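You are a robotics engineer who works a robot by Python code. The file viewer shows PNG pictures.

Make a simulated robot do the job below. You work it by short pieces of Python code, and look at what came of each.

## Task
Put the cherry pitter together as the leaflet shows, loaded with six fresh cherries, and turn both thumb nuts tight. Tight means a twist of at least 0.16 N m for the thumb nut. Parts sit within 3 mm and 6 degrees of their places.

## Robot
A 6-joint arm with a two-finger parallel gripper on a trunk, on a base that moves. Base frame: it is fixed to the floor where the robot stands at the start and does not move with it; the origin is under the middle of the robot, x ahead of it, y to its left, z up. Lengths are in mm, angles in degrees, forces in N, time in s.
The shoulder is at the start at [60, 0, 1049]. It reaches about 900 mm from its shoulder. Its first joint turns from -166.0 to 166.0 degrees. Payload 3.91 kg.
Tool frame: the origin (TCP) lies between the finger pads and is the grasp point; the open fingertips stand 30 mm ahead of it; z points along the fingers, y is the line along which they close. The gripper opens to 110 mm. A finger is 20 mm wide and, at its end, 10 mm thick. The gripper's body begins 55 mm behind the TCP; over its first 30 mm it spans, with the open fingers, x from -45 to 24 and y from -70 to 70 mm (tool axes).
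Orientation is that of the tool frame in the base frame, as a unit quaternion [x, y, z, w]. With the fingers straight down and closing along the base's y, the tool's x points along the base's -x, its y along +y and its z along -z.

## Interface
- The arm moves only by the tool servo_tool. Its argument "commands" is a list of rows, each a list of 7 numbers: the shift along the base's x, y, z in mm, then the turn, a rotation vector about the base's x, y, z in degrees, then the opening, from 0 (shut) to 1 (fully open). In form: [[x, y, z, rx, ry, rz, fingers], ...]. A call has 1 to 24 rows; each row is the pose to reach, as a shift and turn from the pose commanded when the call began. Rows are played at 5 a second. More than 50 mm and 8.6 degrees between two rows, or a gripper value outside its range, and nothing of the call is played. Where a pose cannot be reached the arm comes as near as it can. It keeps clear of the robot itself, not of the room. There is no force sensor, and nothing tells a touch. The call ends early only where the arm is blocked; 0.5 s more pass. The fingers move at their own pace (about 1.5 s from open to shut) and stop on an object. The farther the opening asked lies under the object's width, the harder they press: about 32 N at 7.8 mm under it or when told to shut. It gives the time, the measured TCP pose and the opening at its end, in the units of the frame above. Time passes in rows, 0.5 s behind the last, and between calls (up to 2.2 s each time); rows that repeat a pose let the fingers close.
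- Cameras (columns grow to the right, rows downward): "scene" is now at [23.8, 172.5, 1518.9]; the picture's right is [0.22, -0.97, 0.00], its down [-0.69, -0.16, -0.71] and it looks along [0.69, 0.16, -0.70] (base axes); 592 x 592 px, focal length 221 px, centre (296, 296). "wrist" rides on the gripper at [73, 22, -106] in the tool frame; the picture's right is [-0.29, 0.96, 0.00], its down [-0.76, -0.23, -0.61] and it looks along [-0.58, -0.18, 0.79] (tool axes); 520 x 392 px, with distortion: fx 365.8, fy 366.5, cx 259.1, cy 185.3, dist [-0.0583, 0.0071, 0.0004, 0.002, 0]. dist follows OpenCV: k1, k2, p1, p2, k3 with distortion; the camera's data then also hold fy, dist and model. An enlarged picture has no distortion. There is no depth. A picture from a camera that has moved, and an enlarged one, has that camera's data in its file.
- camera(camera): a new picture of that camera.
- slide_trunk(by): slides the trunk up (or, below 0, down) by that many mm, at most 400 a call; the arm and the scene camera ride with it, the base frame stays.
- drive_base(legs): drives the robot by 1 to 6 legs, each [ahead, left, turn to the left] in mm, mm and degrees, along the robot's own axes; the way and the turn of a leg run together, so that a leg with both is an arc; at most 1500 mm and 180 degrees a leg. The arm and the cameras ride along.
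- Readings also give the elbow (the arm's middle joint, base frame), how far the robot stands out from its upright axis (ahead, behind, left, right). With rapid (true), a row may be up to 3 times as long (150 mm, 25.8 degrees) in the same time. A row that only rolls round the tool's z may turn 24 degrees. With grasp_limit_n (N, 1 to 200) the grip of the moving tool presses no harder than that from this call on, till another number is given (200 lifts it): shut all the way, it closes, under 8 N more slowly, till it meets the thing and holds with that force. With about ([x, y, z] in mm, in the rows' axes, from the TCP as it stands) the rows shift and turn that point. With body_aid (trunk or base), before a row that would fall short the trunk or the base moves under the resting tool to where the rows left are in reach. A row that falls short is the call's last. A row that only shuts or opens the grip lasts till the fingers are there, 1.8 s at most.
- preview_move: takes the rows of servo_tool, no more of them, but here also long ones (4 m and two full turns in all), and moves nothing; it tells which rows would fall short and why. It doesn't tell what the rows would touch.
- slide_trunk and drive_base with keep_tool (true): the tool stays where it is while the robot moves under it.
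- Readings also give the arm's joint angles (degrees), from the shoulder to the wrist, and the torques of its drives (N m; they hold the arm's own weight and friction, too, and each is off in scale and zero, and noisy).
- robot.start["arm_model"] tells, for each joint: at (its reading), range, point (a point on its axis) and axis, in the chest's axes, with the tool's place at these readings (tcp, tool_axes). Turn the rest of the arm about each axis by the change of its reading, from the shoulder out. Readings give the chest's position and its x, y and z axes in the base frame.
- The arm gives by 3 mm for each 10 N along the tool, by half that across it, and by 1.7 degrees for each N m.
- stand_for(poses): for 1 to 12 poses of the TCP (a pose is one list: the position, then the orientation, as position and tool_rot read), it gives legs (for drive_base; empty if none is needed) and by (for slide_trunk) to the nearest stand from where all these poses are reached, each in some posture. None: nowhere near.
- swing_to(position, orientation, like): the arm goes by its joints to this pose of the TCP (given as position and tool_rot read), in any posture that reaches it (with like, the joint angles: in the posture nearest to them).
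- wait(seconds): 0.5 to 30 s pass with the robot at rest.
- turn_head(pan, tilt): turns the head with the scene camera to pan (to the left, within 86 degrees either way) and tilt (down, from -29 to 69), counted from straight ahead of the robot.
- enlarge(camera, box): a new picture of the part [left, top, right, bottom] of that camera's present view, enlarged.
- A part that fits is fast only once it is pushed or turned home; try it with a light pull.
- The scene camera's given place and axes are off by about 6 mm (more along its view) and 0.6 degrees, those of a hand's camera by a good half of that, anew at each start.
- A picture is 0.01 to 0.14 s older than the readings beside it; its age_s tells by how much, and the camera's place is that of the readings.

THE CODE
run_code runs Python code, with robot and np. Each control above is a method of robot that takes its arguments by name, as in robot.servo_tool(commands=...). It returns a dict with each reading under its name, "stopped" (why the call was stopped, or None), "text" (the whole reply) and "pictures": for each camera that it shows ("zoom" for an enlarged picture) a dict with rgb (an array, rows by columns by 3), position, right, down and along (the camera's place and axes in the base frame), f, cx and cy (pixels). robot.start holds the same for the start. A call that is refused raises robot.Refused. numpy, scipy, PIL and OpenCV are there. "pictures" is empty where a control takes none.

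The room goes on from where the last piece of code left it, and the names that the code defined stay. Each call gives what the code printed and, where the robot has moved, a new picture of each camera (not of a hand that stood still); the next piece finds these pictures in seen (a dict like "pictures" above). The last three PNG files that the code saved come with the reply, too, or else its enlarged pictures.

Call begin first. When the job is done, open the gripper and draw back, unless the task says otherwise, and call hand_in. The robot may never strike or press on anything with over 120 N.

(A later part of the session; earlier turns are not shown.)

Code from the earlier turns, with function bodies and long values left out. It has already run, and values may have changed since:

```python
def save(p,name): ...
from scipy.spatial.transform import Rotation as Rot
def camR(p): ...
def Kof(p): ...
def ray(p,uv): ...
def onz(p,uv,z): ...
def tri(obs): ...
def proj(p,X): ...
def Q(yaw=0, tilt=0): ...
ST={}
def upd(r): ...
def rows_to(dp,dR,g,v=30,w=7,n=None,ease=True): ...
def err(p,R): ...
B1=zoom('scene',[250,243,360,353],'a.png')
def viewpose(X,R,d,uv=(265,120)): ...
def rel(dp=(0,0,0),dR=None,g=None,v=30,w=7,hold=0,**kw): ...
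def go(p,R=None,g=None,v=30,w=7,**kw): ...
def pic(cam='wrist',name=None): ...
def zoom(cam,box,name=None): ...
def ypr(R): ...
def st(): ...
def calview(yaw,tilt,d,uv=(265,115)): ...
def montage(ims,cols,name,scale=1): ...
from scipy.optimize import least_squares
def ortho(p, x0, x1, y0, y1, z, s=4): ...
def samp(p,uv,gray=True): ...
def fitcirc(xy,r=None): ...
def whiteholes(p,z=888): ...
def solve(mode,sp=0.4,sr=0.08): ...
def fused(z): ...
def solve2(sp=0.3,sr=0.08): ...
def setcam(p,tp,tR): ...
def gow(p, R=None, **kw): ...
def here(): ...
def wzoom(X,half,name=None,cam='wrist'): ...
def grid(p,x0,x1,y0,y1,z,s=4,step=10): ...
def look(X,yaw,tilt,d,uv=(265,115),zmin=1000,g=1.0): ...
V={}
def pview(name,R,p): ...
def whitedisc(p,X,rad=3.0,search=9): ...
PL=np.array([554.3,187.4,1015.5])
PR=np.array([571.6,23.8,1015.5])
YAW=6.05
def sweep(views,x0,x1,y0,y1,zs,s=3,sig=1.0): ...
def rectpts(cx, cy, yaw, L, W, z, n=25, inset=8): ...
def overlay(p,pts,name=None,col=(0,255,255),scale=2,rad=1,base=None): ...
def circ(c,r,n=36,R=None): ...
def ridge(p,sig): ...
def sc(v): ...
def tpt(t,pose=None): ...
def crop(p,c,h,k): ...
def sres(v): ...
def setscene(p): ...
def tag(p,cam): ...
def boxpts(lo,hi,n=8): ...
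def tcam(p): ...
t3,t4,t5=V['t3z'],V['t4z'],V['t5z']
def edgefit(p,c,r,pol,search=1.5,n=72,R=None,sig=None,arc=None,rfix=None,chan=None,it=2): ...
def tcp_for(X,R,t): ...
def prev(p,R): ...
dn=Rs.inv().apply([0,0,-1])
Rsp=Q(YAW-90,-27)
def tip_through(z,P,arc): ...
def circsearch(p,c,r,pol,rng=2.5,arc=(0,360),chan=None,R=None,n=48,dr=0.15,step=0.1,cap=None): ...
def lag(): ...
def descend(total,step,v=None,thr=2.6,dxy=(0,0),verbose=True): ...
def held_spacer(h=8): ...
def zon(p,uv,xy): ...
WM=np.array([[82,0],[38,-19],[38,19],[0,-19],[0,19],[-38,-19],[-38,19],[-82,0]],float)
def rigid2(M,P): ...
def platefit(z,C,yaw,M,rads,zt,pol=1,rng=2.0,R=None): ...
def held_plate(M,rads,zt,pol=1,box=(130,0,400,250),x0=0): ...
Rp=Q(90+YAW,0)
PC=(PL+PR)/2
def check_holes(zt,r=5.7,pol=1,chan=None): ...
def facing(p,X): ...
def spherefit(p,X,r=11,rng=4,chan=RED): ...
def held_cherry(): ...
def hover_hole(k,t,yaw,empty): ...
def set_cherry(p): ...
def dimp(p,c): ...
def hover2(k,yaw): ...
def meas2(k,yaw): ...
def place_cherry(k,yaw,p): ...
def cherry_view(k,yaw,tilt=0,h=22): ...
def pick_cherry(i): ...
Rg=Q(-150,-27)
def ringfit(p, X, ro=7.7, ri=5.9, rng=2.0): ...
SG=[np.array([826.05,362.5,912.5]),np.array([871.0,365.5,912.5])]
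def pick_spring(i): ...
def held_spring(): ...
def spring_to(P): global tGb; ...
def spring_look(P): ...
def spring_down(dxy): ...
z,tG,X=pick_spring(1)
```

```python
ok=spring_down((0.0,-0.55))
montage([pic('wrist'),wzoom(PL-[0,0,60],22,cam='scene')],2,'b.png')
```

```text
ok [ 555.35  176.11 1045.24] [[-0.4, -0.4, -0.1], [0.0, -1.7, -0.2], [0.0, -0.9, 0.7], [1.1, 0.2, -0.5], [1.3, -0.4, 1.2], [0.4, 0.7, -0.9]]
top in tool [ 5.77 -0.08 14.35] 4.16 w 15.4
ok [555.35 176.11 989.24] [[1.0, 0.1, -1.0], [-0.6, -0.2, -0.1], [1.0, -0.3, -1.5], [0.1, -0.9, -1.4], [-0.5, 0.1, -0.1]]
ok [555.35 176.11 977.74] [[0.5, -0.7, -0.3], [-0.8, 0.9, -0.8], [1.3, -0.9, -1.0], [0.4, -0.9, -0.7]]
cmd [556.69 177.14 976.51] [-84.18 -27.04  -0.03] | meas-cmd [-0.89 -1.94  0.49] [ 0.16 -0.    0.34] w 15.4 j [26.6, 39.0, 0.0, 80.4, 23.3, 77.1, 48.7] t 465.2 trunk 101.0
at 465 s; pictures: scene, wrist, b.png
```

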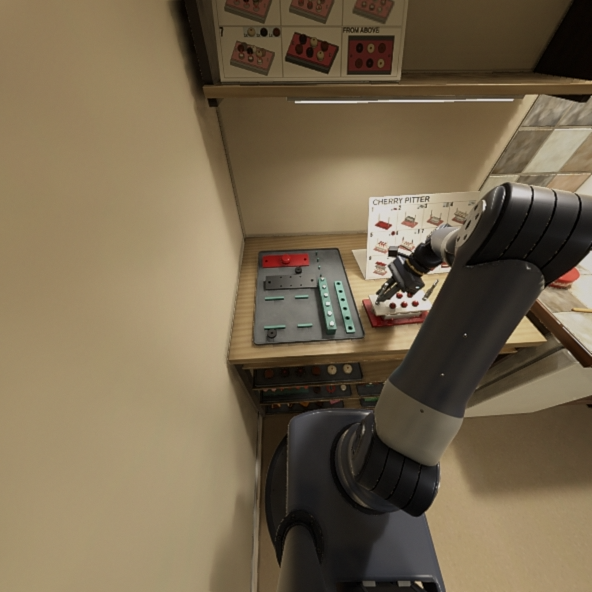

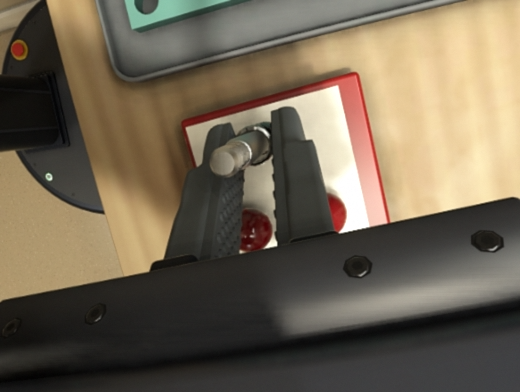

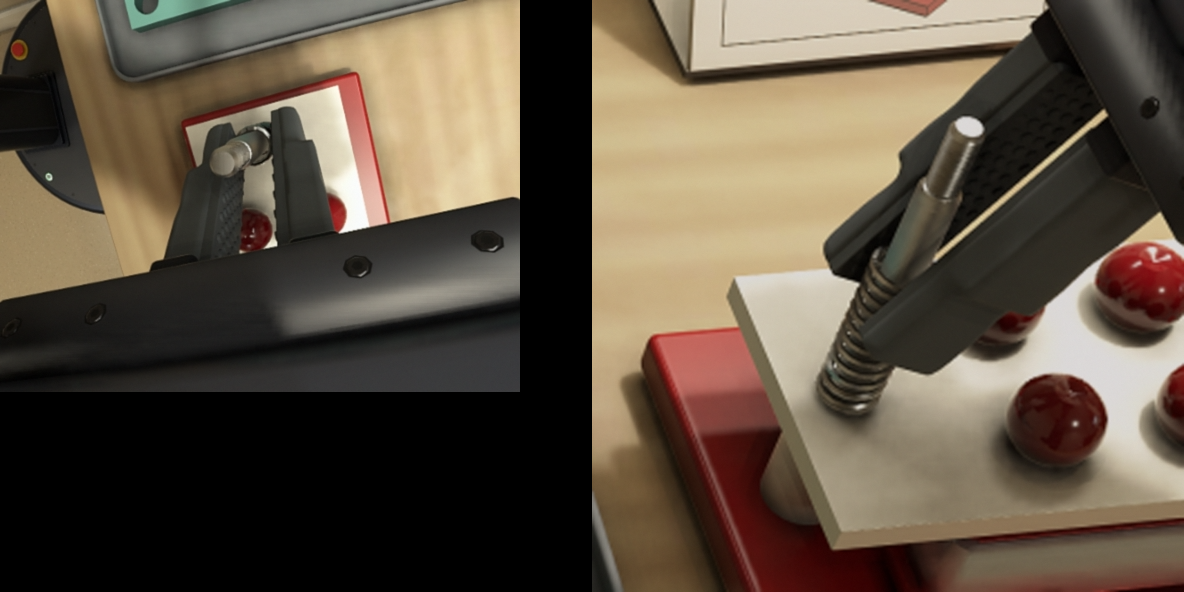

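```python
rel(g=28/110,hold=1); rel([0.3,-3,20],v=8); rel([0,0,105],v=25)
a=wzoom(PC-[0,0,70],42,cam='scene')
gow([580,400,1100],Q(0,0),g=1)
BC=np.array([693.6,476,881.3])
R=Q(3.4,20); gow(viewpose(BC,R,270,(262,130)),R,hold=1); st()
V['k1']=wzoom([[660,378,865],[655,575,865],[725,380,882],[720,575,882]],4)
R=Q(93.4,-15); gow(viewpose(BC,R,290,(262,120)),R,hold=1); st()
V['k2']=wzoom([[660,378,865],[655,575,865],[725,380,882],[720,575,882]],4)
def bright(p,g=0.6): return (255*(p['rgb']/255.)**g).astype(np.uint8)
montage([bright(V['k1']),bright(V['k2'])],2,'a.png',1.5); save(a,'b.png')
```

```text
cmd [600.9  483.97 985.39] [ 3.17 19.97  0.04] | meas-cmd [-1.   -1.47  1.71] [-0.1   0.27  0.42] w 109.8 j [-24.1, 31.3, 0.0, 89.1, -10.3, 41.6, 27.1] t 473.6 trunk 101.0
cmd [ 682.52  462.87 1041.1 ] [ 93.19 -14.96   0.03] | meas-cmd [ 0.68 -0.77  0.3 ] [0.24 0.2  0.39] w 109.8 j [-21.3, 49.4, 0.0, 47.2, -14.0, 88.3, -71.3] t 476.9 trunk 101.0
at 477 s; pictures: scene, wrist, a.png, b.png
```

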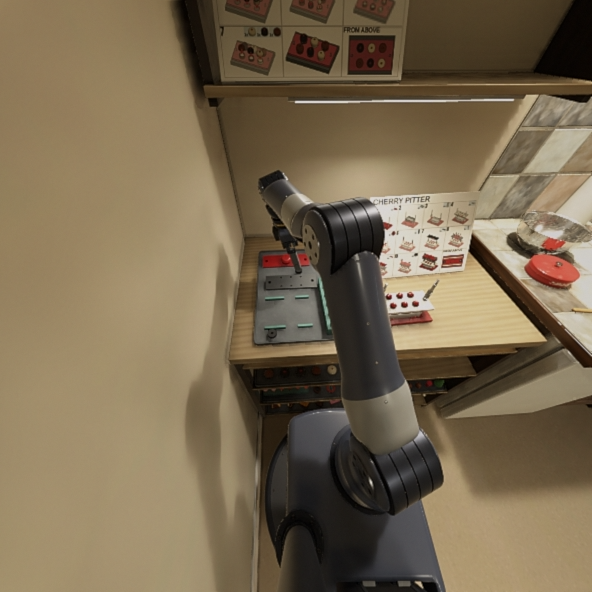

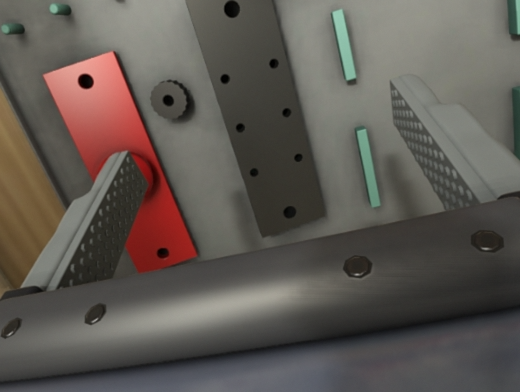

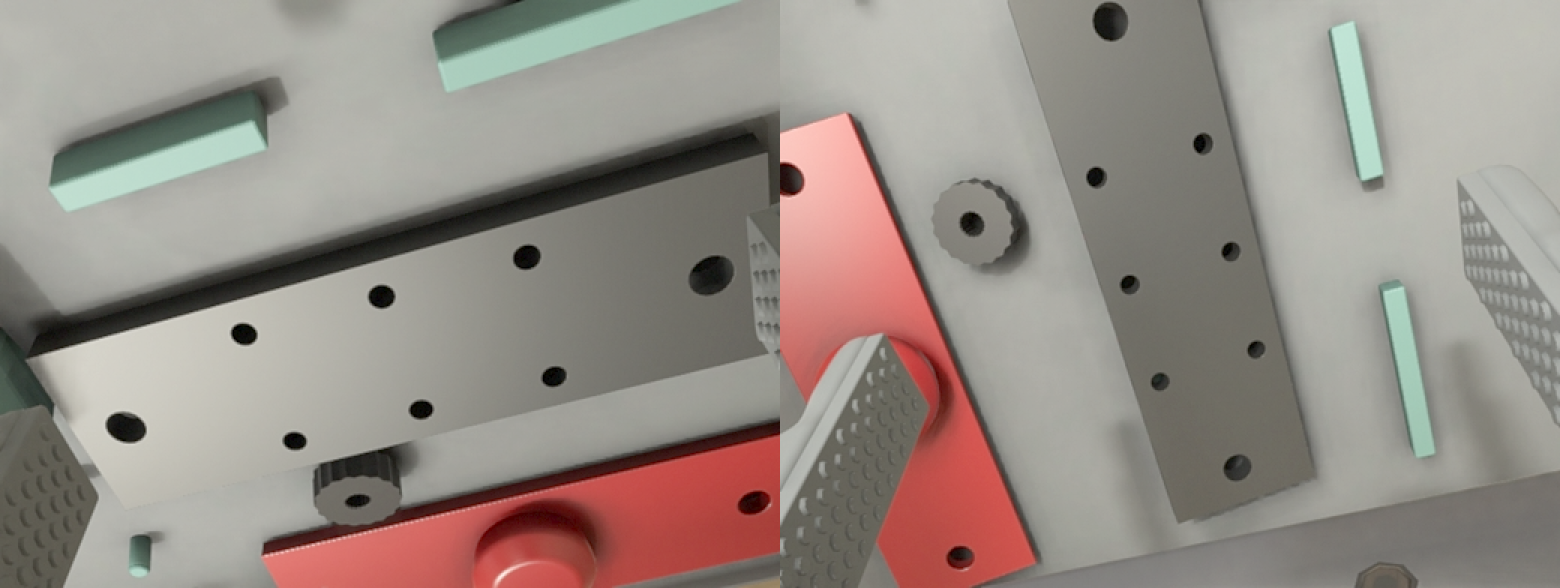

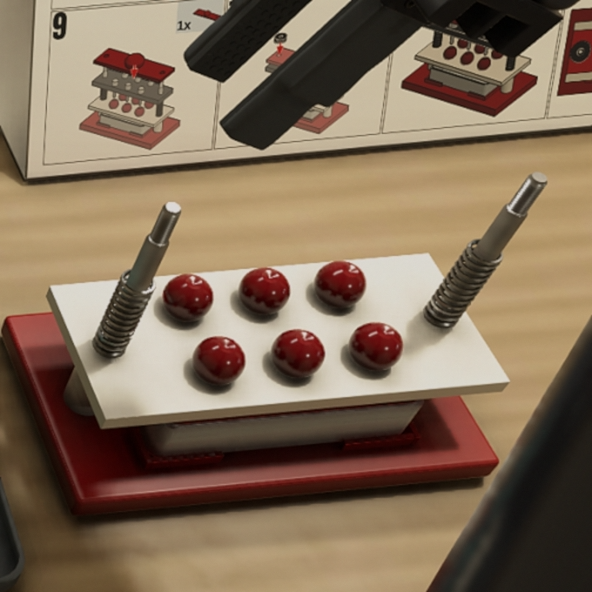

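```python
BR=[5.7]+[3.6]*6+[5.7]
for k in ('k1','k2'):
    z=V[k]; 
    f=platefit(z,BC,93.4,WM,BR,881.3,rng=3); print(k,f[:4])
    print([edgefit(z,np.r_[p,881.3],BR[i],1,0.6)[1] for i,p in zip(f[3],f[4])])
z=V['k1']; a=onz(z,(768/1.5,154/1.5),881.3); print(a,zon(z,(757/1.5,137/1.5),a)); print(onz(z,(26/1.5,358/1.5),881.3),onz(z,(128/1.5,508/1.5),881.3))
save(np.hstack([crop({'rgb':bright(z,0.4)},(480,105),40,8),crop({'rgb':bright(z,0.4)},(40,230),40,8)]),'a.png')
```

```text
k1 (array([693.02, 475.58]), np.float64(93.70923090531998), np.float64(1.0269320567150868), [0, 2, 4, 5, 6, 7])
[5.88, 3.74, 3.72, 3.2, 3.68, 5.97]
k2 (array([693.18, 476.52]), np.float64(93.93538637590655), np.float64(1.0106304989413146), [0, 1, 2, 3, 4, 5, 6])
[5.6, 3.61, 3.38, 3.55, 3.38, 3.51, 3.38]
[654.71 569.88 881.3 ] [654.92 569.38 874.65]
[664.48 381.04 881.3 ] [738.52 374.76 881.3 ]
at 477 s; pictures: a.png
```

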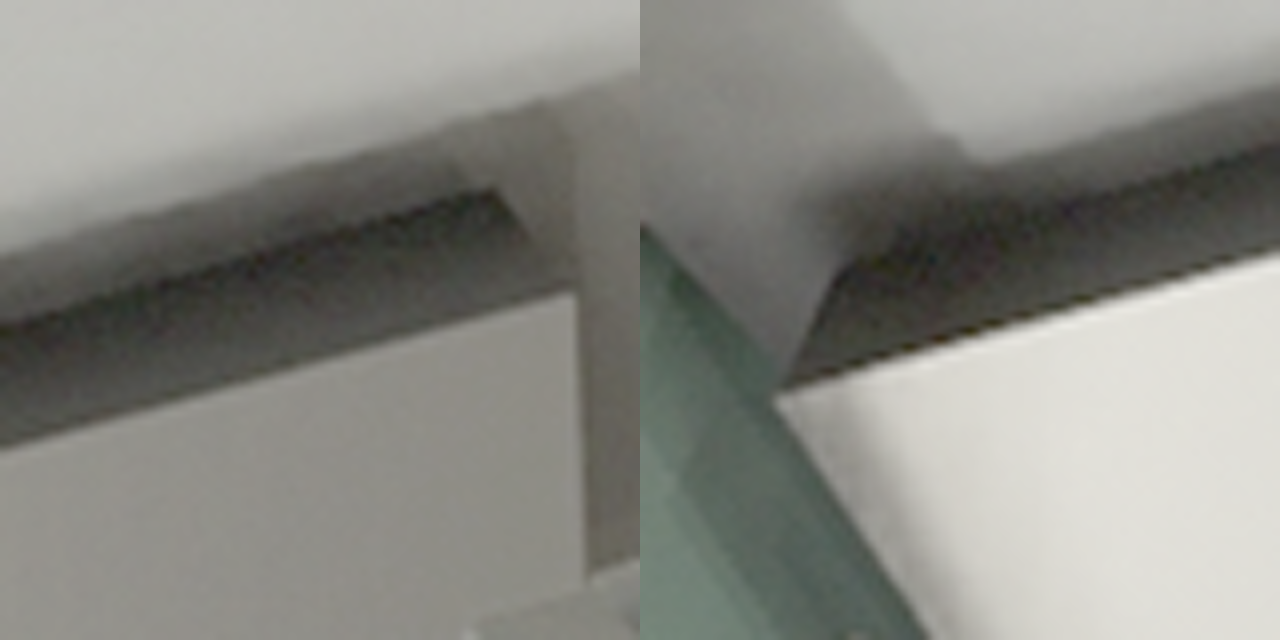

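```python
k1,k2=V['k1'],V['k2']
def m1(x,y): return (x/1.5,y/1.5)
def m2(x,y): return ((x-780)/1.5,y/1.5)
H={'R':[(k1,m1(125,427)),(k2,m2(1110,21)),(t3,(64,250.5)),(B1,(335,201))],
'L':[(k1,m1(711,275)),(k2,m2(1238,467)),(t3,(420.5,129.5)),(B1,(106,211))],
'n1':[(k1,m1(244,334)),(k2,m2(1203,143)),(t3,(135,179.5)),(B1,(275.5,227))],
'n2':[(k1,m1(381,296)),(k2,m2(1231,251)),(t3,(216,150.5)),(B1,(222,229))],
'n3':[(k1,m1(526,257)),(k2,m2(1256,349)),(t3,(302,119.5)),(B1,(168.5,231.5))],
'f1':[(k1,m1(294,441)),(k2,m2(1096,177)),(t3,(167,261)),(B1,(271.5,181))],
'f2':[(k1,m1(421,409)),(k2,m2(1129,284)),(t3,(245.5,236)),(B1,(219.5,183))],
'f3':[(k1,m1(554,376)),(k2,m2(1160,381)),(t3,(329,208.5)),(B1,(166.5,185))]}
BH={}
for k,o in H.items():
    X,e=tri(o); BH[k]=X; print(k,X,np.round(e,1))
print(np.linalg.norm(BH['L']-BH['R']),np.linalg.norm(BH['n2']-BH['f2']),np.linalg.norm(BH['n1']-BH['n3']))
```

```text
R [697.58 393.74 882.69] [0.6 0.3 0.6 0.4]
L [687.49 558.2  883.29] [0.3 0.3 0.9 1. ]
n1 [676.51 436.9  877.98] [0.5 0.4 0.7 0.4]
n2 [674.22 475.02 878.1 ] [0.4 0.4 0.7 0.2]
n3 [671.96 513.08 878.16] [0.4 0.3 0.7 0.6]
f1 [713.47 439.15 887.5 ] [0.9 0.2 0.8 0.7]
f2 [711.41 477.17 887.38] [0.5 0.3 0.7 0.7]
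f3 [708.79 515.36 887.84] [0.4 0.3 0.7 0.6]
164.76898283082738 38.40145140592441 76.31155870493086
at 477 s; pictures: none, as the robot has not moved
```

```python
names=['L','f3','n3','f2','n2','f1','n1','R']
def kabsch(M,P):
    mc,pc=M.mean(0),P.mean(0); R,_=Rot.align_vectors(P-pc,M-mc); return pc-R.apply(mc),R
WM3=np.c_[WM,np.zeros(8)]
BC,BRo=kabsch(WM3,np.array([BH[n] for n in names])); print(BC,BRo.as_euler('ZYX',degrees=True),np.abs(BC+BRo.apply(WM3)-np.array([BH[n] for n in names])).max())
def onplane(p,uv,C,n):
    o,d=ray(p,uv); return o+d*np.dot(C-o,n)/np.dot(d,n)
nB=BRo.apply([0,0,1])
for uv in [(440+578/8,65+290/8),(0+(774-640)/8,190+400/8),(128/1.5,508/1.5)]:
    print(BRo.inv().apply(onplane(k1,uv,BC,nB)-BC))
for uv in [m2(1315,478),m2(1180,523)]: print(BRo.inv().apply(onplane(k2,uv,BC,nB)-BC))
yb=BRo.apply([0,1,0])
for uv in [(440+495/8,65+187/8),((845-640)/8,190+262/8)]:
    X=onplane(k1,uv,BC+30*yb,yb); print('bottom corner',BRo.inv().apply(X-BC),X)
# red plate
print('redR',tri([(t4,(137,308)),(t5,(439,185)),(B1,(297.5,88.5)),(k2,m2(790,178))]))
print('redL',tri([(k1,m1(754,502)),(B1,(88.5,98)),(k2,m2(960,557))]))
print('red near-right corner',tri([(k1,m1(263,556)),(k2,m2(847,113)),(t4,(88.5,265.5)),(B1,(319,120))]))
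print('red far-right corner',tri([(t4,(134.5,363.5)),(t5,(424.5,241.5)),(B1,(314.5,58))]))
print('red near-left corner',tri([(k2,m2(1035,563)),(B1,(68.5,130))]))
```

```text
[692.68 476.08 882.87] [ 93.5   -0.2  -14.37] 0.49006740045757624
[97.73 28.84  0.  ]
[-98.11  28.83   0.  ]
[-97.28 -29.28  -0.  ]
[98.28 29.25 -0.  ]
[ 97.59 -28.1   -0.  ]
bottom corner [96.81 30.   -9.15] [660.03 571.13 866.9 ]
bottom corner [-96.15  30.    -9.99] [672.01 378.54 865.4 ]
redR (array([823.57, 417.6 , 879.54]), [np.float64(0.5223758231674516), np.float64(1.2490397079381412), np.float64(0.808109231166805), np.float64(0.9324423619829992)])
redL (array([812.77, 580.79, 880.16]), [np.float64(0.8274463581191569), np.float64(1.1876176540858097), np.float64(0.46828035580143385)])
red near-right corner (array([798.14, 400.66, 870.81]), [np.float64(1.3735196662643714), np.float64(0.26152796618201785), np.float64(0.7562330938666195), np.float64(1.3817243313798362)])
red far-right corner (array([853.11, 404.64, 886.25]), [np.float64(0.5063483907603105), np.float64(1.6698438885910107), np.float64(2.130105298004496)])
red near-left corner (array([785.53, 594.99, 870.38]), [np.float64(0.4377762625996807), np.float64(0.4377762625995844)])
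at 477 s; pictures: none, as the robot has not moved
```

```python
FLIP=Rot.from_quat([0,1,0,0])
def pnp_plate(z,C,Ro,rads,pol=1,rng=2.0,prior=(2,2),M=WM3,chan=None,xmin=-55):
    obs=[]
    for m,r in zip(M,rads):
        X=C+Ro.apply(m); uv=proj(z,circ(X,r+0.5,12,R=Ro)); H,W=z['rgb'].shape[:2]
        if uv.min()<2 or uv[:,0].max()>W-3 or uv[:,1].max()>H-3: continue
        a,s_=circsearch(z,X,r,pol,rng,step=0.2,dr=0.25,R=Ro,chan=chan)
        if s_<1.5: continue
        a,rr,e,n=edgefit(z,a,r,pol,0.5,it=1,R=Ro,chan=chan)
        if e<0.1 and abs(rr-r)<0.35 and n>50: obs.append((m,proj(z,a)[0],rr))
    def res(v):
        Rm=Ro*Rot.from_rotvec(v[3:],degrees=True)
        return np.r_[np.concatenate([proj(z,v[:3]+Rm.apply(m))[0]-uv for m,uv,rr in obs])/0.2,v[3:5]/prior[1],(v[:3]-C)/prior[0]]
    s=least_squares(res,[*C,0,0,0]); print('n',len(obs),'dC',s.x[:3]-C,'dR',s.x[3:],'rms px',round(0.2*np.sqrt(np.mean(s.fun[:-5]**2)),2),[o[2] for o in obs])
    return s.x[:3],Ro*Rot.from_rotvec(s.x[3:],degrees=True)
Rk=BRo*FLIP
gow(tcp_for(BC,Rk,[0,0,110]),Rk,g=67/110); gow(tcp_for(BC,Rk,[0,0,60]),Rk,v=15); gow(tcp_for(BC,Rk,[0,0,45]),Rk,v=6,hold=1); st()
z=zoom('wrist',[130,10,400,220]); BR=[5.7]+[3.55]*6+[5.7]
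C2,Ro2=pnp_plate(z,BC,BRo,BR); print(z['fp']-here()[0])
overlay({**z,'rgb':bright(z)},np.concatenate([circ(C2+Ro2.apply(m),r,16,R=Ro2) for m,r in zip(WM3,BR)]),'a.png')
```

```text
cmd [682.88 476.27 925.23] [ 93.28   0.24 -14.35] | meas-cmd [-0.28 -2.17 -0.03] [0.05 0.11 0.19] w 66.7 j [-18.9, 47.8, 0.0, 71.6, -4.9, 46.8, -71.6] t 480.4 trunk 101.0
n 6 dC [-1.38  0.15  1.42] dR [-0.15 -0.04  0.12] rms px 0.13 [3.53, 3.52, 3.53, 3.56, 3.6, 3.58]
[ 0.22 -0.18 -0.65]
at 480 s; pictures: scene, wrist, a.png
```

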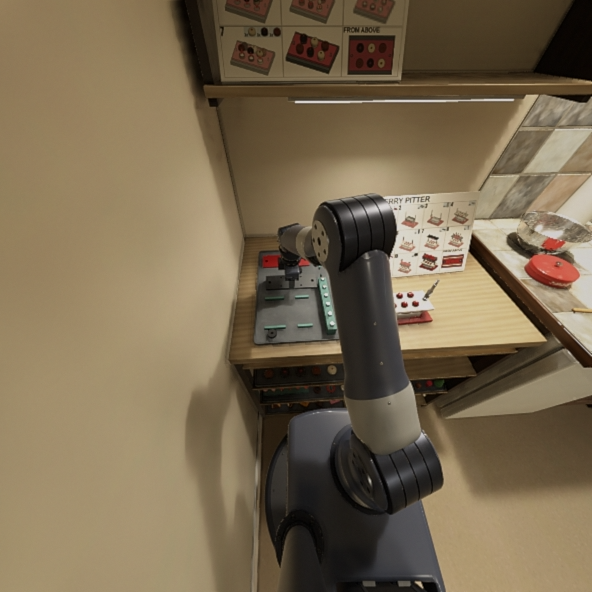

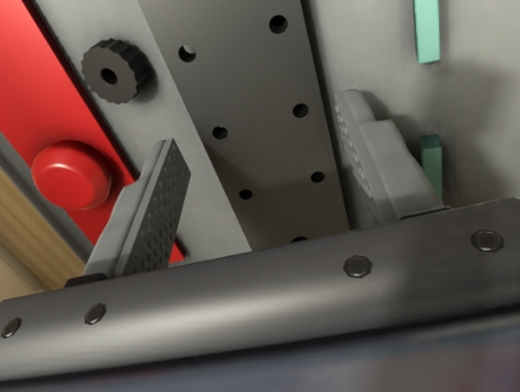

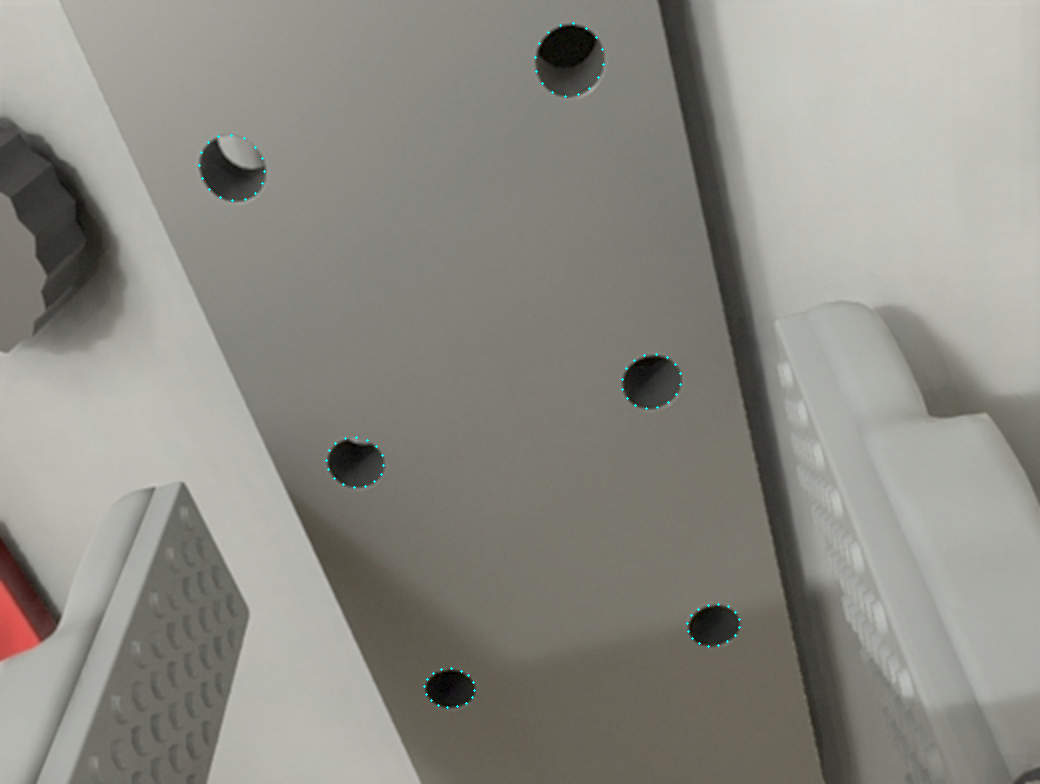

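```python
C3=C2-(z['fp']-here()[0]); Rk=Ro2*FLIP
gow(tcp_for(C3,Rk,[0,0,27]),Rk,v=6,hold=1); print(lag())
gow(tcp_for(C3,Rk,[0,0,23]),Rk,v=2,hold=1); print(lag())
rel(g=0,hold=1,grasp_limit_n=28); st()
rel([0,0,10],v=4); rel([0,0,45],v=15)
def held_plate2(rads,zt,pol=1,box=(150,10,390,250),chan=None):
    z=zoom('wrist',box); q=tcam(z)
    C,Ro=pnp_plate(q,np.array([0,0,zt]),FLIP,rads,pol,chan=chan); return C,Ro,q
Ch,Rh,q=held_plate2(BR,23)
overlay({**q,'rgb':bright(q)},np.concatenate([circ(Ch+Rh.apply(m),r,16,R=Rh) for m,r in zip(WM3,BR)]),'a.png')
```

```text
[ 1.68 -0.78 -0.07]
[ 0.87  0.44 -1.4 ]
cmd [686.66 476.98 905.97] [ 93.4    0.25 -14.5 ] | meas-cmd [-0.86 -0.18 -0.07] [-0.2   0.01  0.04] w 57.5 j [-18.9, 50.1, 0.0, 71.3, -5.3, 44.7, -71.2] t 483.1 trunk 101.0
n 6 dC [-0.04  0.16 -0.  ] dR [-0.24 -0.12  0.14] rms px 0.09 [3.51, 3.5, 3.53, 3.52, 3.57, 3.57]
at 485 s; pictures: scene, wrist, a.png
```

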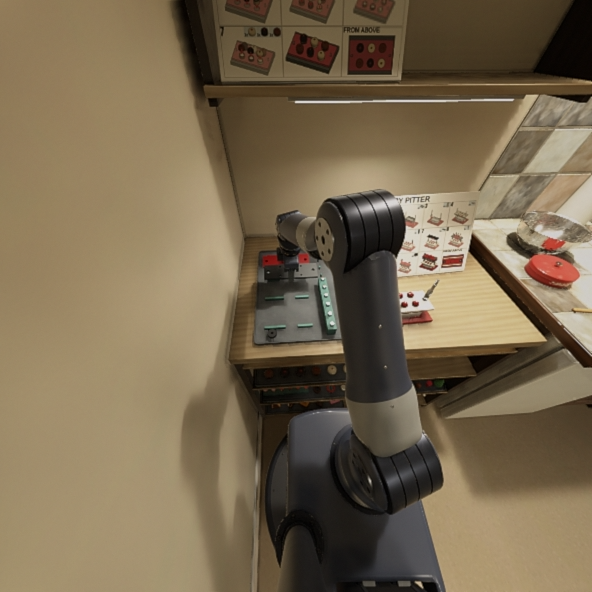

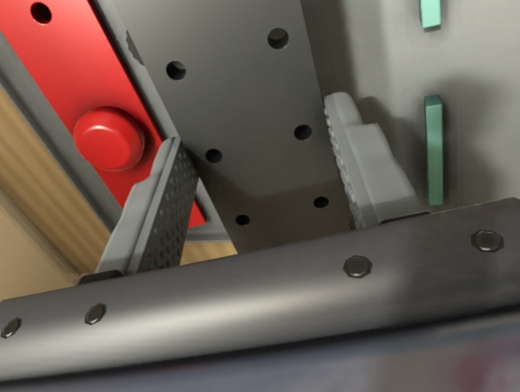

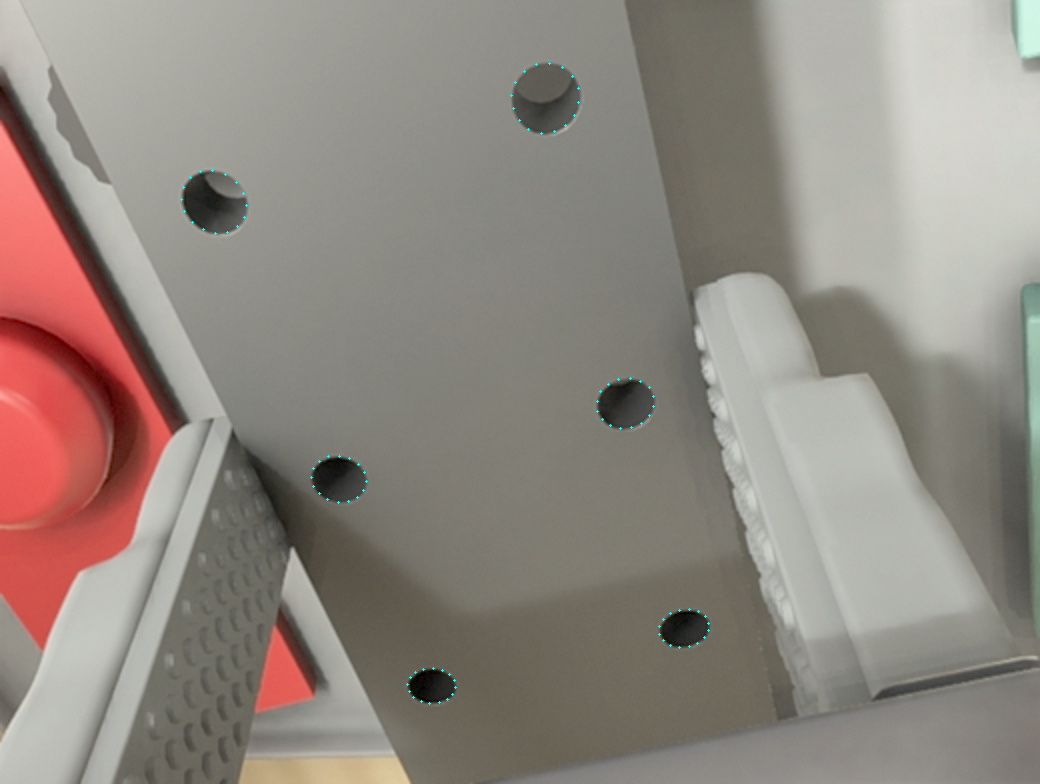

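```python
gow([640,440,1095],Q(93.4,0),v=25,w=4)
gow([563.2,105,1095],Rp,v=25); gow([563.2,105,1051.5],Rp,v=10,hold=1); st()
Ch,Rh,q=held_plate2(BR,23)
def check_holes(zt,r=5.7,pol=1,chan=None,g=0.6):
    ims=[];out=[]
    for P in (PL,PR):
        X=np.array([P[0],P[1],zt]); z=wzoom(X,12,cam='scene')
        a,s_=circsearch(z,X,r,pol,3.0,step=0.15,dr=0.4,chan=chan); print('hole-post',a[:2]-P[:2],s_); out.append(a[:2]-P[:2])
        z={**z,'rgb':bright(z,g)}
        o=overlay(z,circ(a,r,16),scale=1); ims.append(overlay(z,circ(P,3,12),scale=1,base=o,col=(255,0,0)))
    montage(ims,2,'a.png'); return out
o=check_holes(1051.5-23-0.5)
```

```text
cmd [ 564.54  106.03 1050.27] [95.83  0.04  0.02] | meas-cmd [-1.34 -1.03  0.43] [0.11 0.14 0.33] w 57.5 j [24.3, 30.4, 0.0, 75.7, 0.1, 74.0, -120.4] t 491.9 trunk 101.0
n 5 dC [-0.13  0.05 -0.02] dR [-0.01  0.15  0.27] rms px 0.17 [3.51, 3.51, 3.54, 3.51, 3.52]
hole-post [-1.05  0.75] 7.84
hole-post [-0.75  1.5 ] 8.27
at 492 s; pictures: scene, wrist, a.png
```

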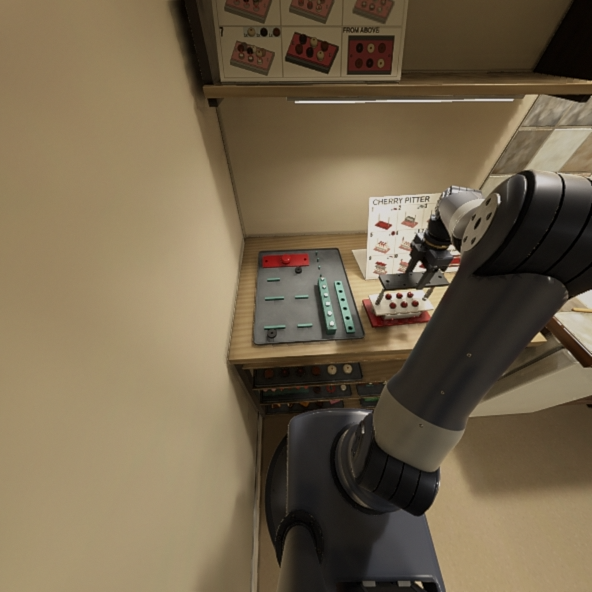

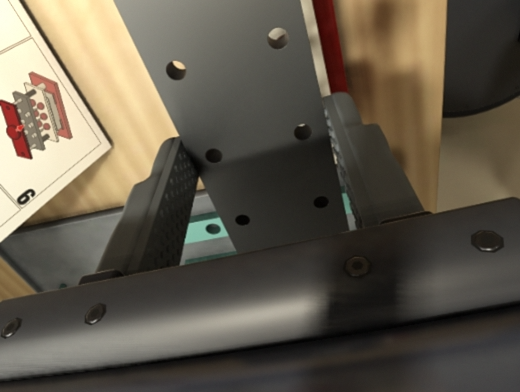

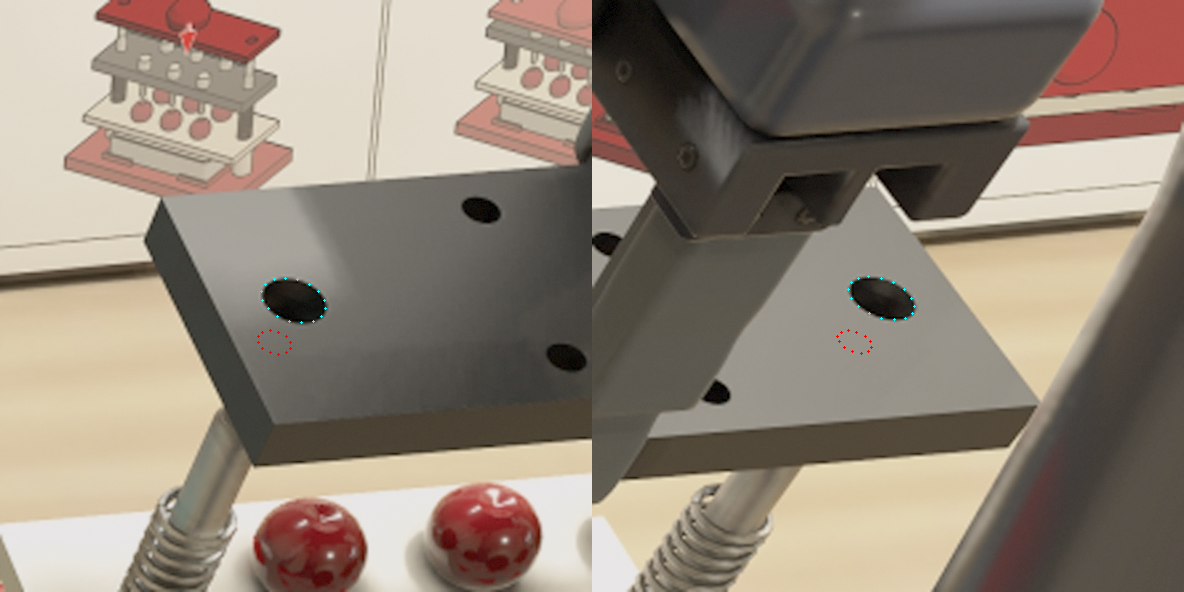

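```python
rel([0.3,-0.5,-1],v=1)
ok=descend(16,3.2)
o=check_holes(here()[0][2]-23-0.5)
Ch,Rh,q=held_plate2(BR,23)
```

```text
ok [ 563.5  104.5 1034.5] [[0.7, -0.2, 0.1], [-0.1, -0.3, -1.1], [1.7, 1.5, -0.2], [0.2, 0.6, -0.4], [0.9, -0.2, -0.2]]
hole-post [-0.45  0.  ] 3.03
hole-post [0.15 0.3 ] 3.19
n 5 dC [-0.08  0.09 -0.07] dR [-0.21  0.15  0.26] rms px 0.22 [3.51, 3.51, 3.55, 3.53, 3.53]
at 496 s; pictures: scene, wrist, a.png
```

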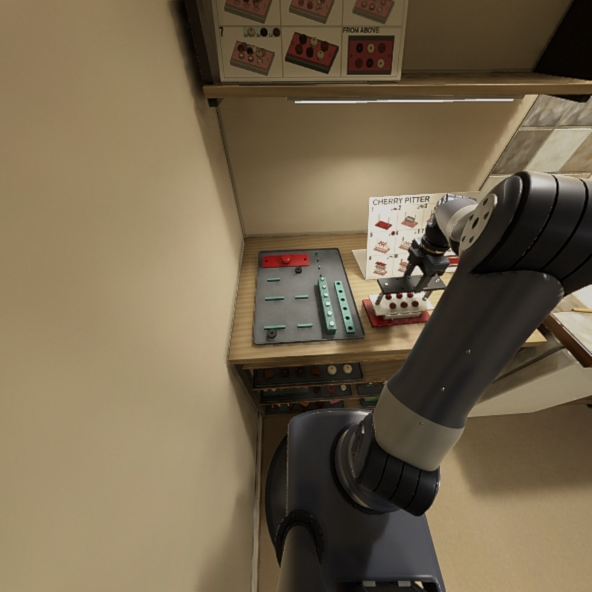

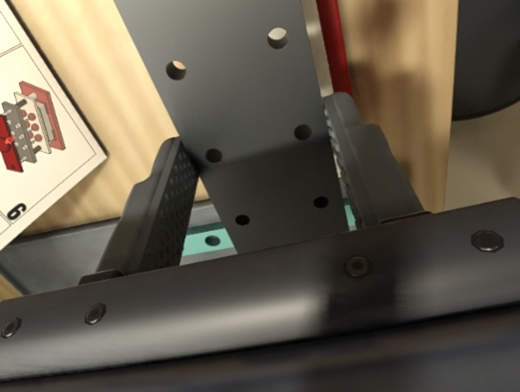

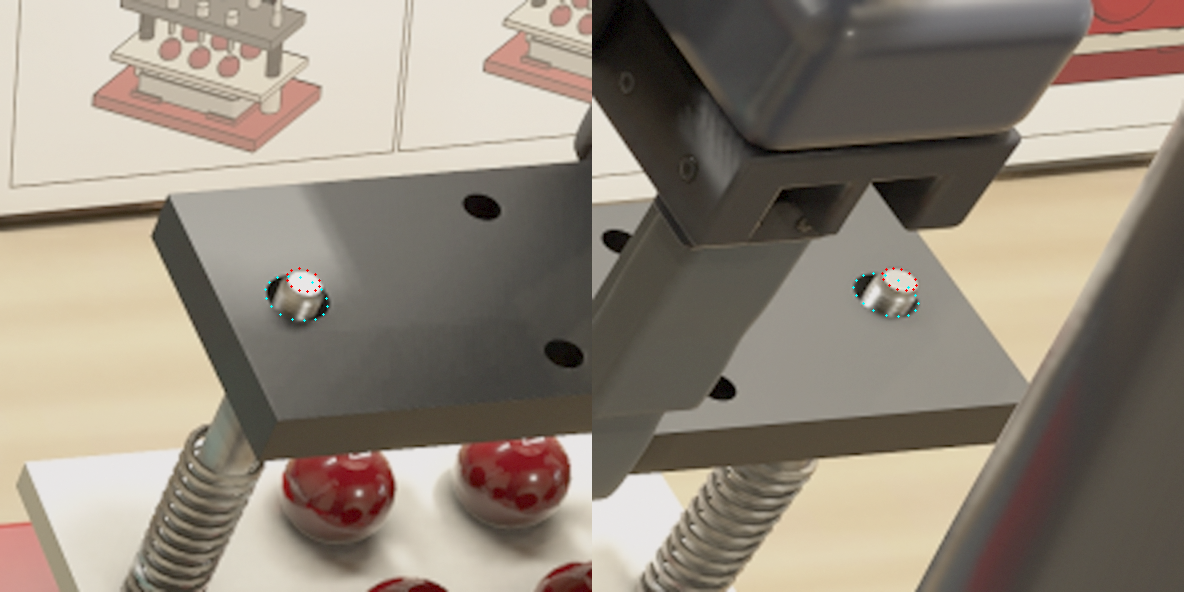

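```python
rel([-0.15,-0.2,-0.5],Rot.from_euler('z',-0.17,degrees=True))
ok=descend(12,2.4,thr=2.3)
Ch,Rh,q=held_plate2(BR,23)
tl=(FLIP.inv()*Rh).as_rotvec(degrees=True)
if ok and abs(tl[1])<1:
    ok=descend(21.5,4.3,thr=2.3)
    Ch,Rh,q=held_plate2(BR,23)
st(); wzoom(PC-[0,0,50],40,'a.png',cam='scene')
```

```text
ok [ 563.35  104.3  1022.  ] [[1.0, -0.2, -1.6], [0.4, 0.3, -0.7], [0.9, -0.5, -1.0], [0.0, 0.2, 0.2], [0.8, 0.4, -1.5]]
n 6 dC [-0.04  0.06  0.13] dR [-0.14 -0.36  0.39] rms px 0.33 [3.51, 3.52, 3.55, 3.53, 3.54, 3.55]
ok [ 563.35  104.3  1000.5 ] [[0.8, 1.4, -0.6], [-0.1, 0.4, -0.8], [-0.1, 0.2, -0.3], [-0.1, -0.3, -0.2], [1.6, 0.4, 1.7]]
n 6 dC [ 0.04  0.16 -0.3 ] dR [-0.35  0.35  0.21] rms px 0.26 [3.51, 3.52, 3.55, 3.53, 3.48, 3.57]
cmd [564.69 105.33 999.27] [95.66  0.04  0.02] | meas-cmd [ 0.31 -0.63  2.93] [0.03 0.22 0.34] w 57.5 j [24.3, 33.9, 0.0, 79.4, 0.0, 66.9, -120.3] t 504.2 trunk 101.0
at 504 s; pictures: scene, wrist, a.png
```

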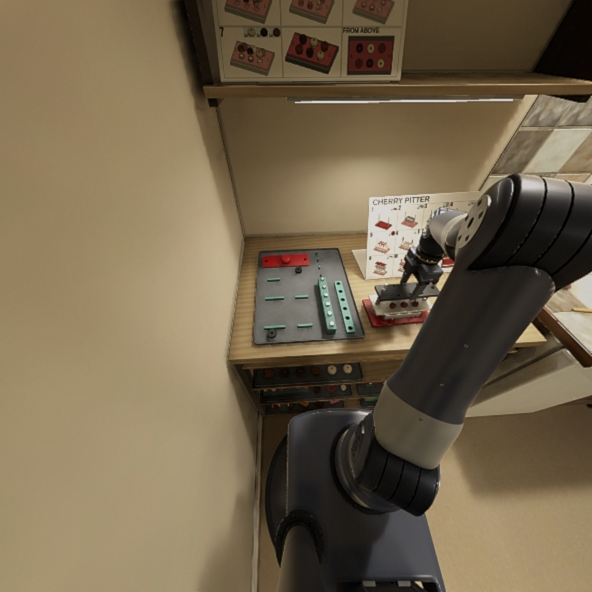

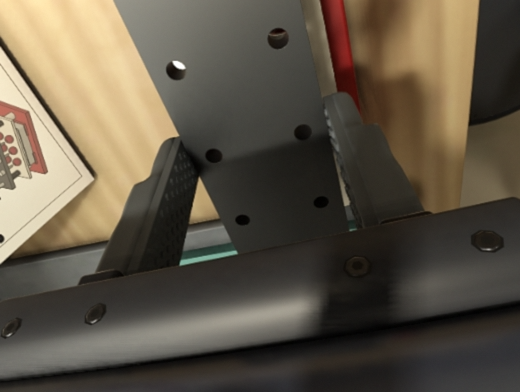

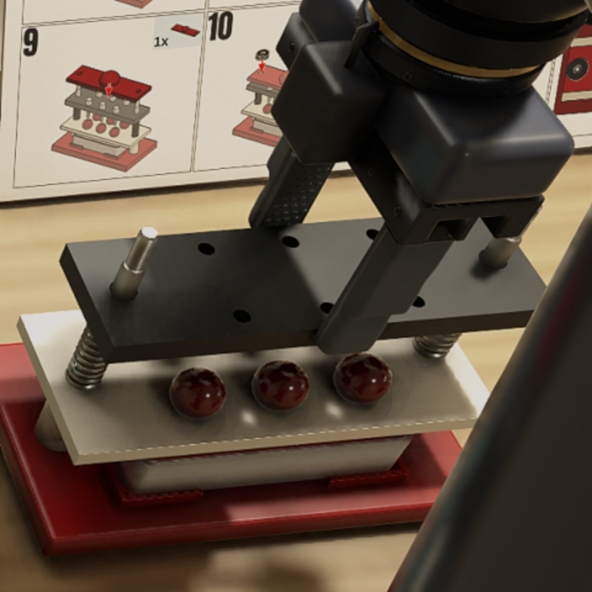

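```python
rel(g=72/110,hold=1); rel([0,0,20],v=8); rel([0,0,70])
BZ=978.5; KP=[]
for yaw,tilt in [(YAW+90,-12),(YAW,-5),(YAW-90,-12)]:
    R=Q(yaw,tilt); p=viewpose([563,105,BZ],R,250,(262,110)); assert p[2]>1065
    gow(p,R,hold=1,g=1,w=8)
    z=wzoom([[535,55,BZ],[600,55,BZ],[525,155,BZ],[590,155,BZ]],5)
    C,Ro=pnp_plate(z,np.array([563,105.3,BZ]),Rot.from_euler('z',YAW+90,degrees=True),BR,rng=3,prior=(4,1)); KP.append((C,Ro)); print(C,Ro.as_euler('ZYX',degrees=True))
overlay({**z,'rgb':bright(z)},np.concatenate([circ(C+Ro.apply(m),r,16,R=Ro) for m,r in zip(WM3,BR)]),'a.png')
wzoom(PC-[0,0,60],40,'b.png',cam='scene')
```

```text
n 4 dC [ 0.31 -0.78  0.67] dR [0.55 0.33 0.09] rms px 0.07 [3.52, 3.56, 3.57, 3.54]
[563.31 104.52 979.17] [96.14  0.33  0.55]
n 6 dC [-0.33 -0.1   1.13] dR [-0.61 -0.07  0.14] rms px 0.09 [3.55, 3.59, 3.57, 3.58, 3.54, 3.59]
[562.67 105.2  979.63] [96.19 -0.07 -0.61]
n 6 dC [ 0.15 -0.01  1.5 ] dR [ 0.35 -0.03 -0.11] rms px 0.4 [3.49, 3.53, 3.58, 3.53, 3.54, 3.53]
[563.15 105.29 980.  ] [95.94 -0.03  0.35]
at 514 s; pictures: scene, wrist, a.png, b.png
```

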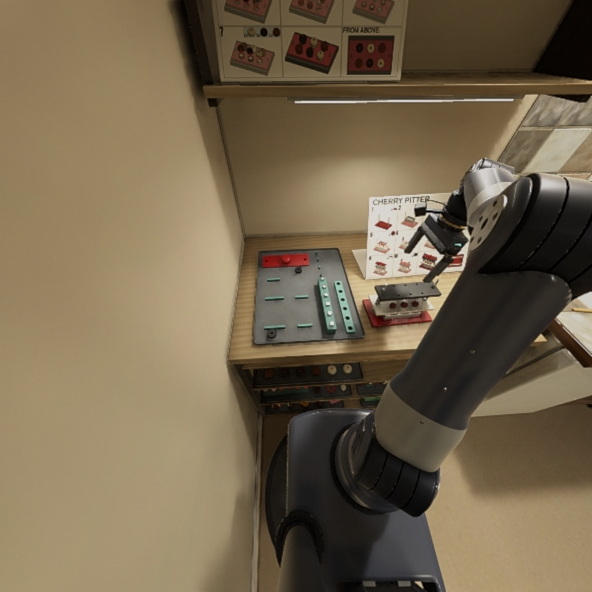

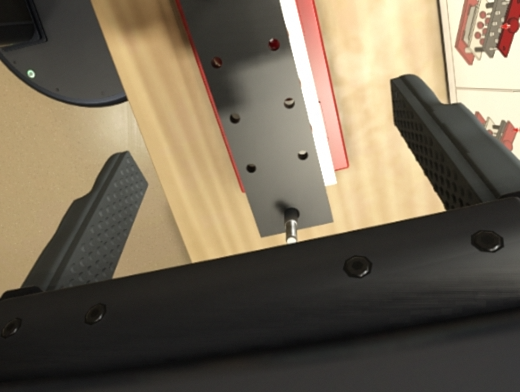

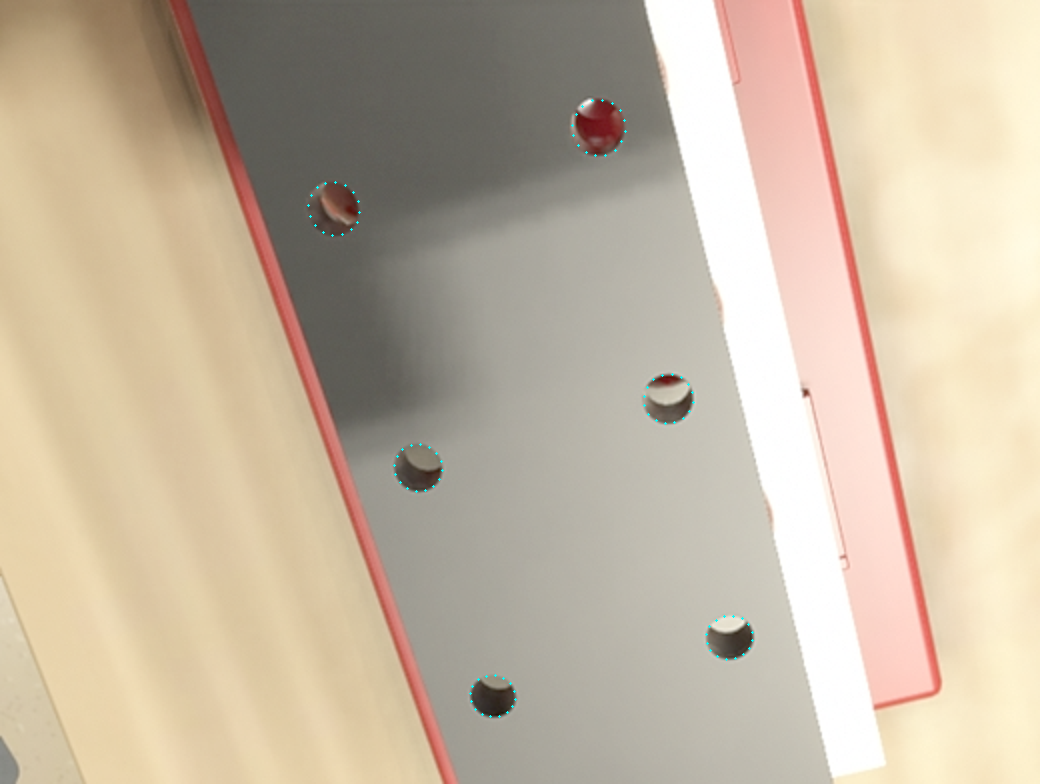

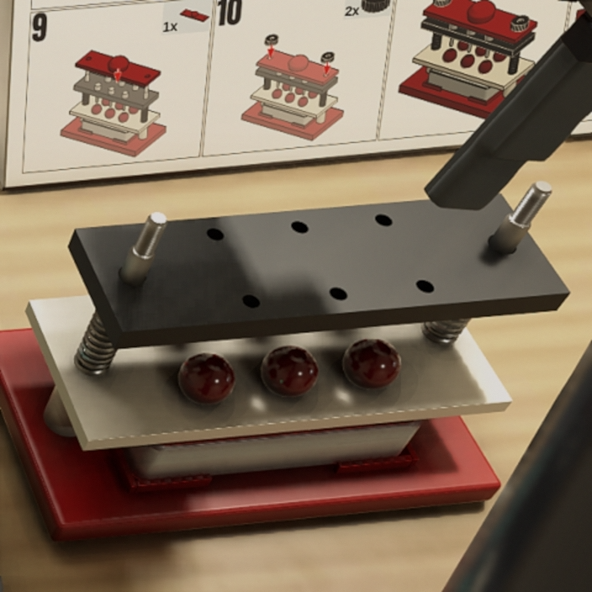

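```python
BZ=979.3; KC=np.array([563.05,105.0,BZ]); KR=Rot.from_euler('z',96.1,degrees=True); KH=KC+KR.apply(WM3[1:7]); print(KH)
PU=[np.array([482.4+39.92*i,343.7+2.5*i,912.0]) for i in range(6)]
Ru=Q(3.6,0); TH=19.8
def pick_punch(i):
    X=PU[i]
    gow(np.r_[here()[0][:2],max(here()[0][2],1075)],v=30)
    gow([X[0],X[1],1075],Ru,g=26/110,v=35,w=8); gow([X[0],X[1],965],Ru); gow([X[0],X[1],950],Ru,v=8,hold=1)
    z=wzoom(X,28); a,s_=circsearch(z,X,6.2,0,3,step=0.1,dr=0.5,arc=(-100,100)); 
    return z,a,s_
z,a,s_=pick_punch(0); print(a-PU[0],s_)
overlay(z,np.r_[circ(a,6.5),circ(a-[0,0,12],6.5)],'a.png')
```

```text
[[577.9  144.8  979.3 ]
 [540.12 140.77 979.3 ]
 [581.94 107.02 979.3 ]
 [544.16 102.98 979.3 ]
 [585.98  69.23 979.3 ]
 [548.2   65.2  979.3 ]]
[-0.3  0.5  0. ] 11.65
at 519 s; pictures: scene, wrist, a.png
```

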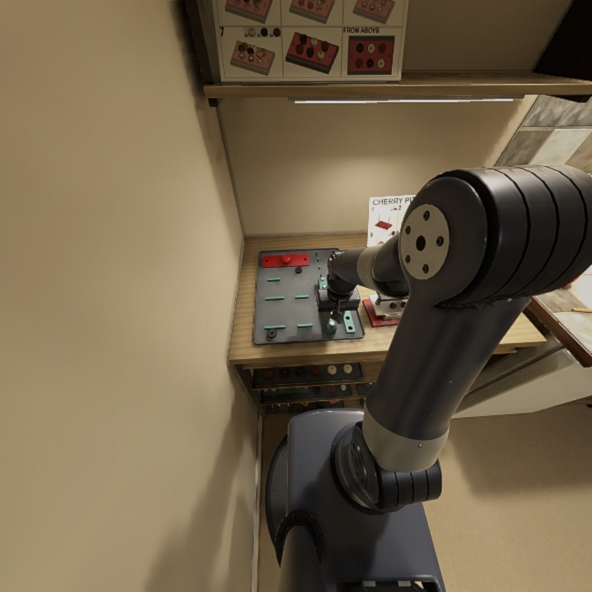

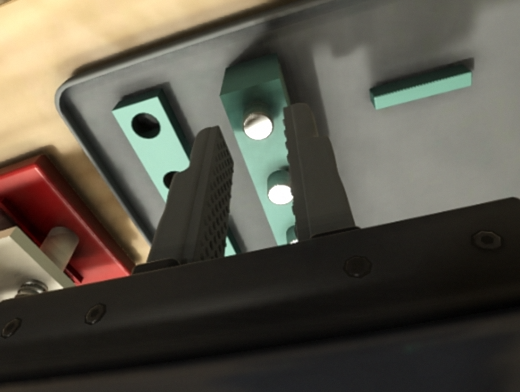

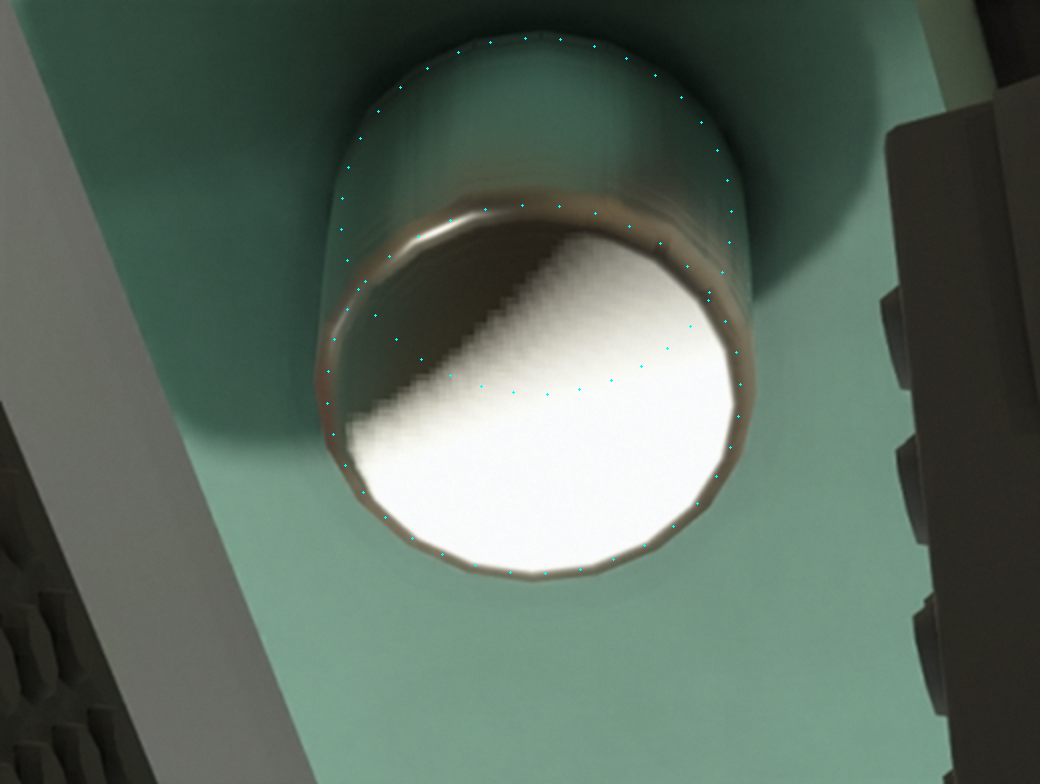

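```python
def grab_punch(z,a):
    a=a-(z['fp']-here()[0])*[1,1,0]
    gow([a[0],a[1],912+TH],Ru,v=6,hold=1); print(lag())
    rel(g=0,hold=1,grasp_limit_n=14); print('w',ST['w']); assert 12<ST['w']<15
    rel([0,0,42],v=7); rel([0,0,40],hold=1)
grab_punch(z,a)
z=wzoom(tpt([0,0,42]),42); q=tcam(z)
gow([520,300,1075],Q(-60,0),hold=1)
zs=wzoom(tpt([0,0,42]),14,cam='scene'); z2=wzoom(tpt([0,0,42]),42)
pts=np.r_[circ([0,0,TH],6.2),circ([0,0,TH+12],7),circ([0,0,TH+42],3,16)]
overlay(q,pts,'a.png'); overlay(zs,tpt(pts),'b.png',scale=1)
```

```text
[ 0.49  0.18 -2.7 ]
w 12.7
at 527 s; pictures: scene, wrist, a.png, b.png
```

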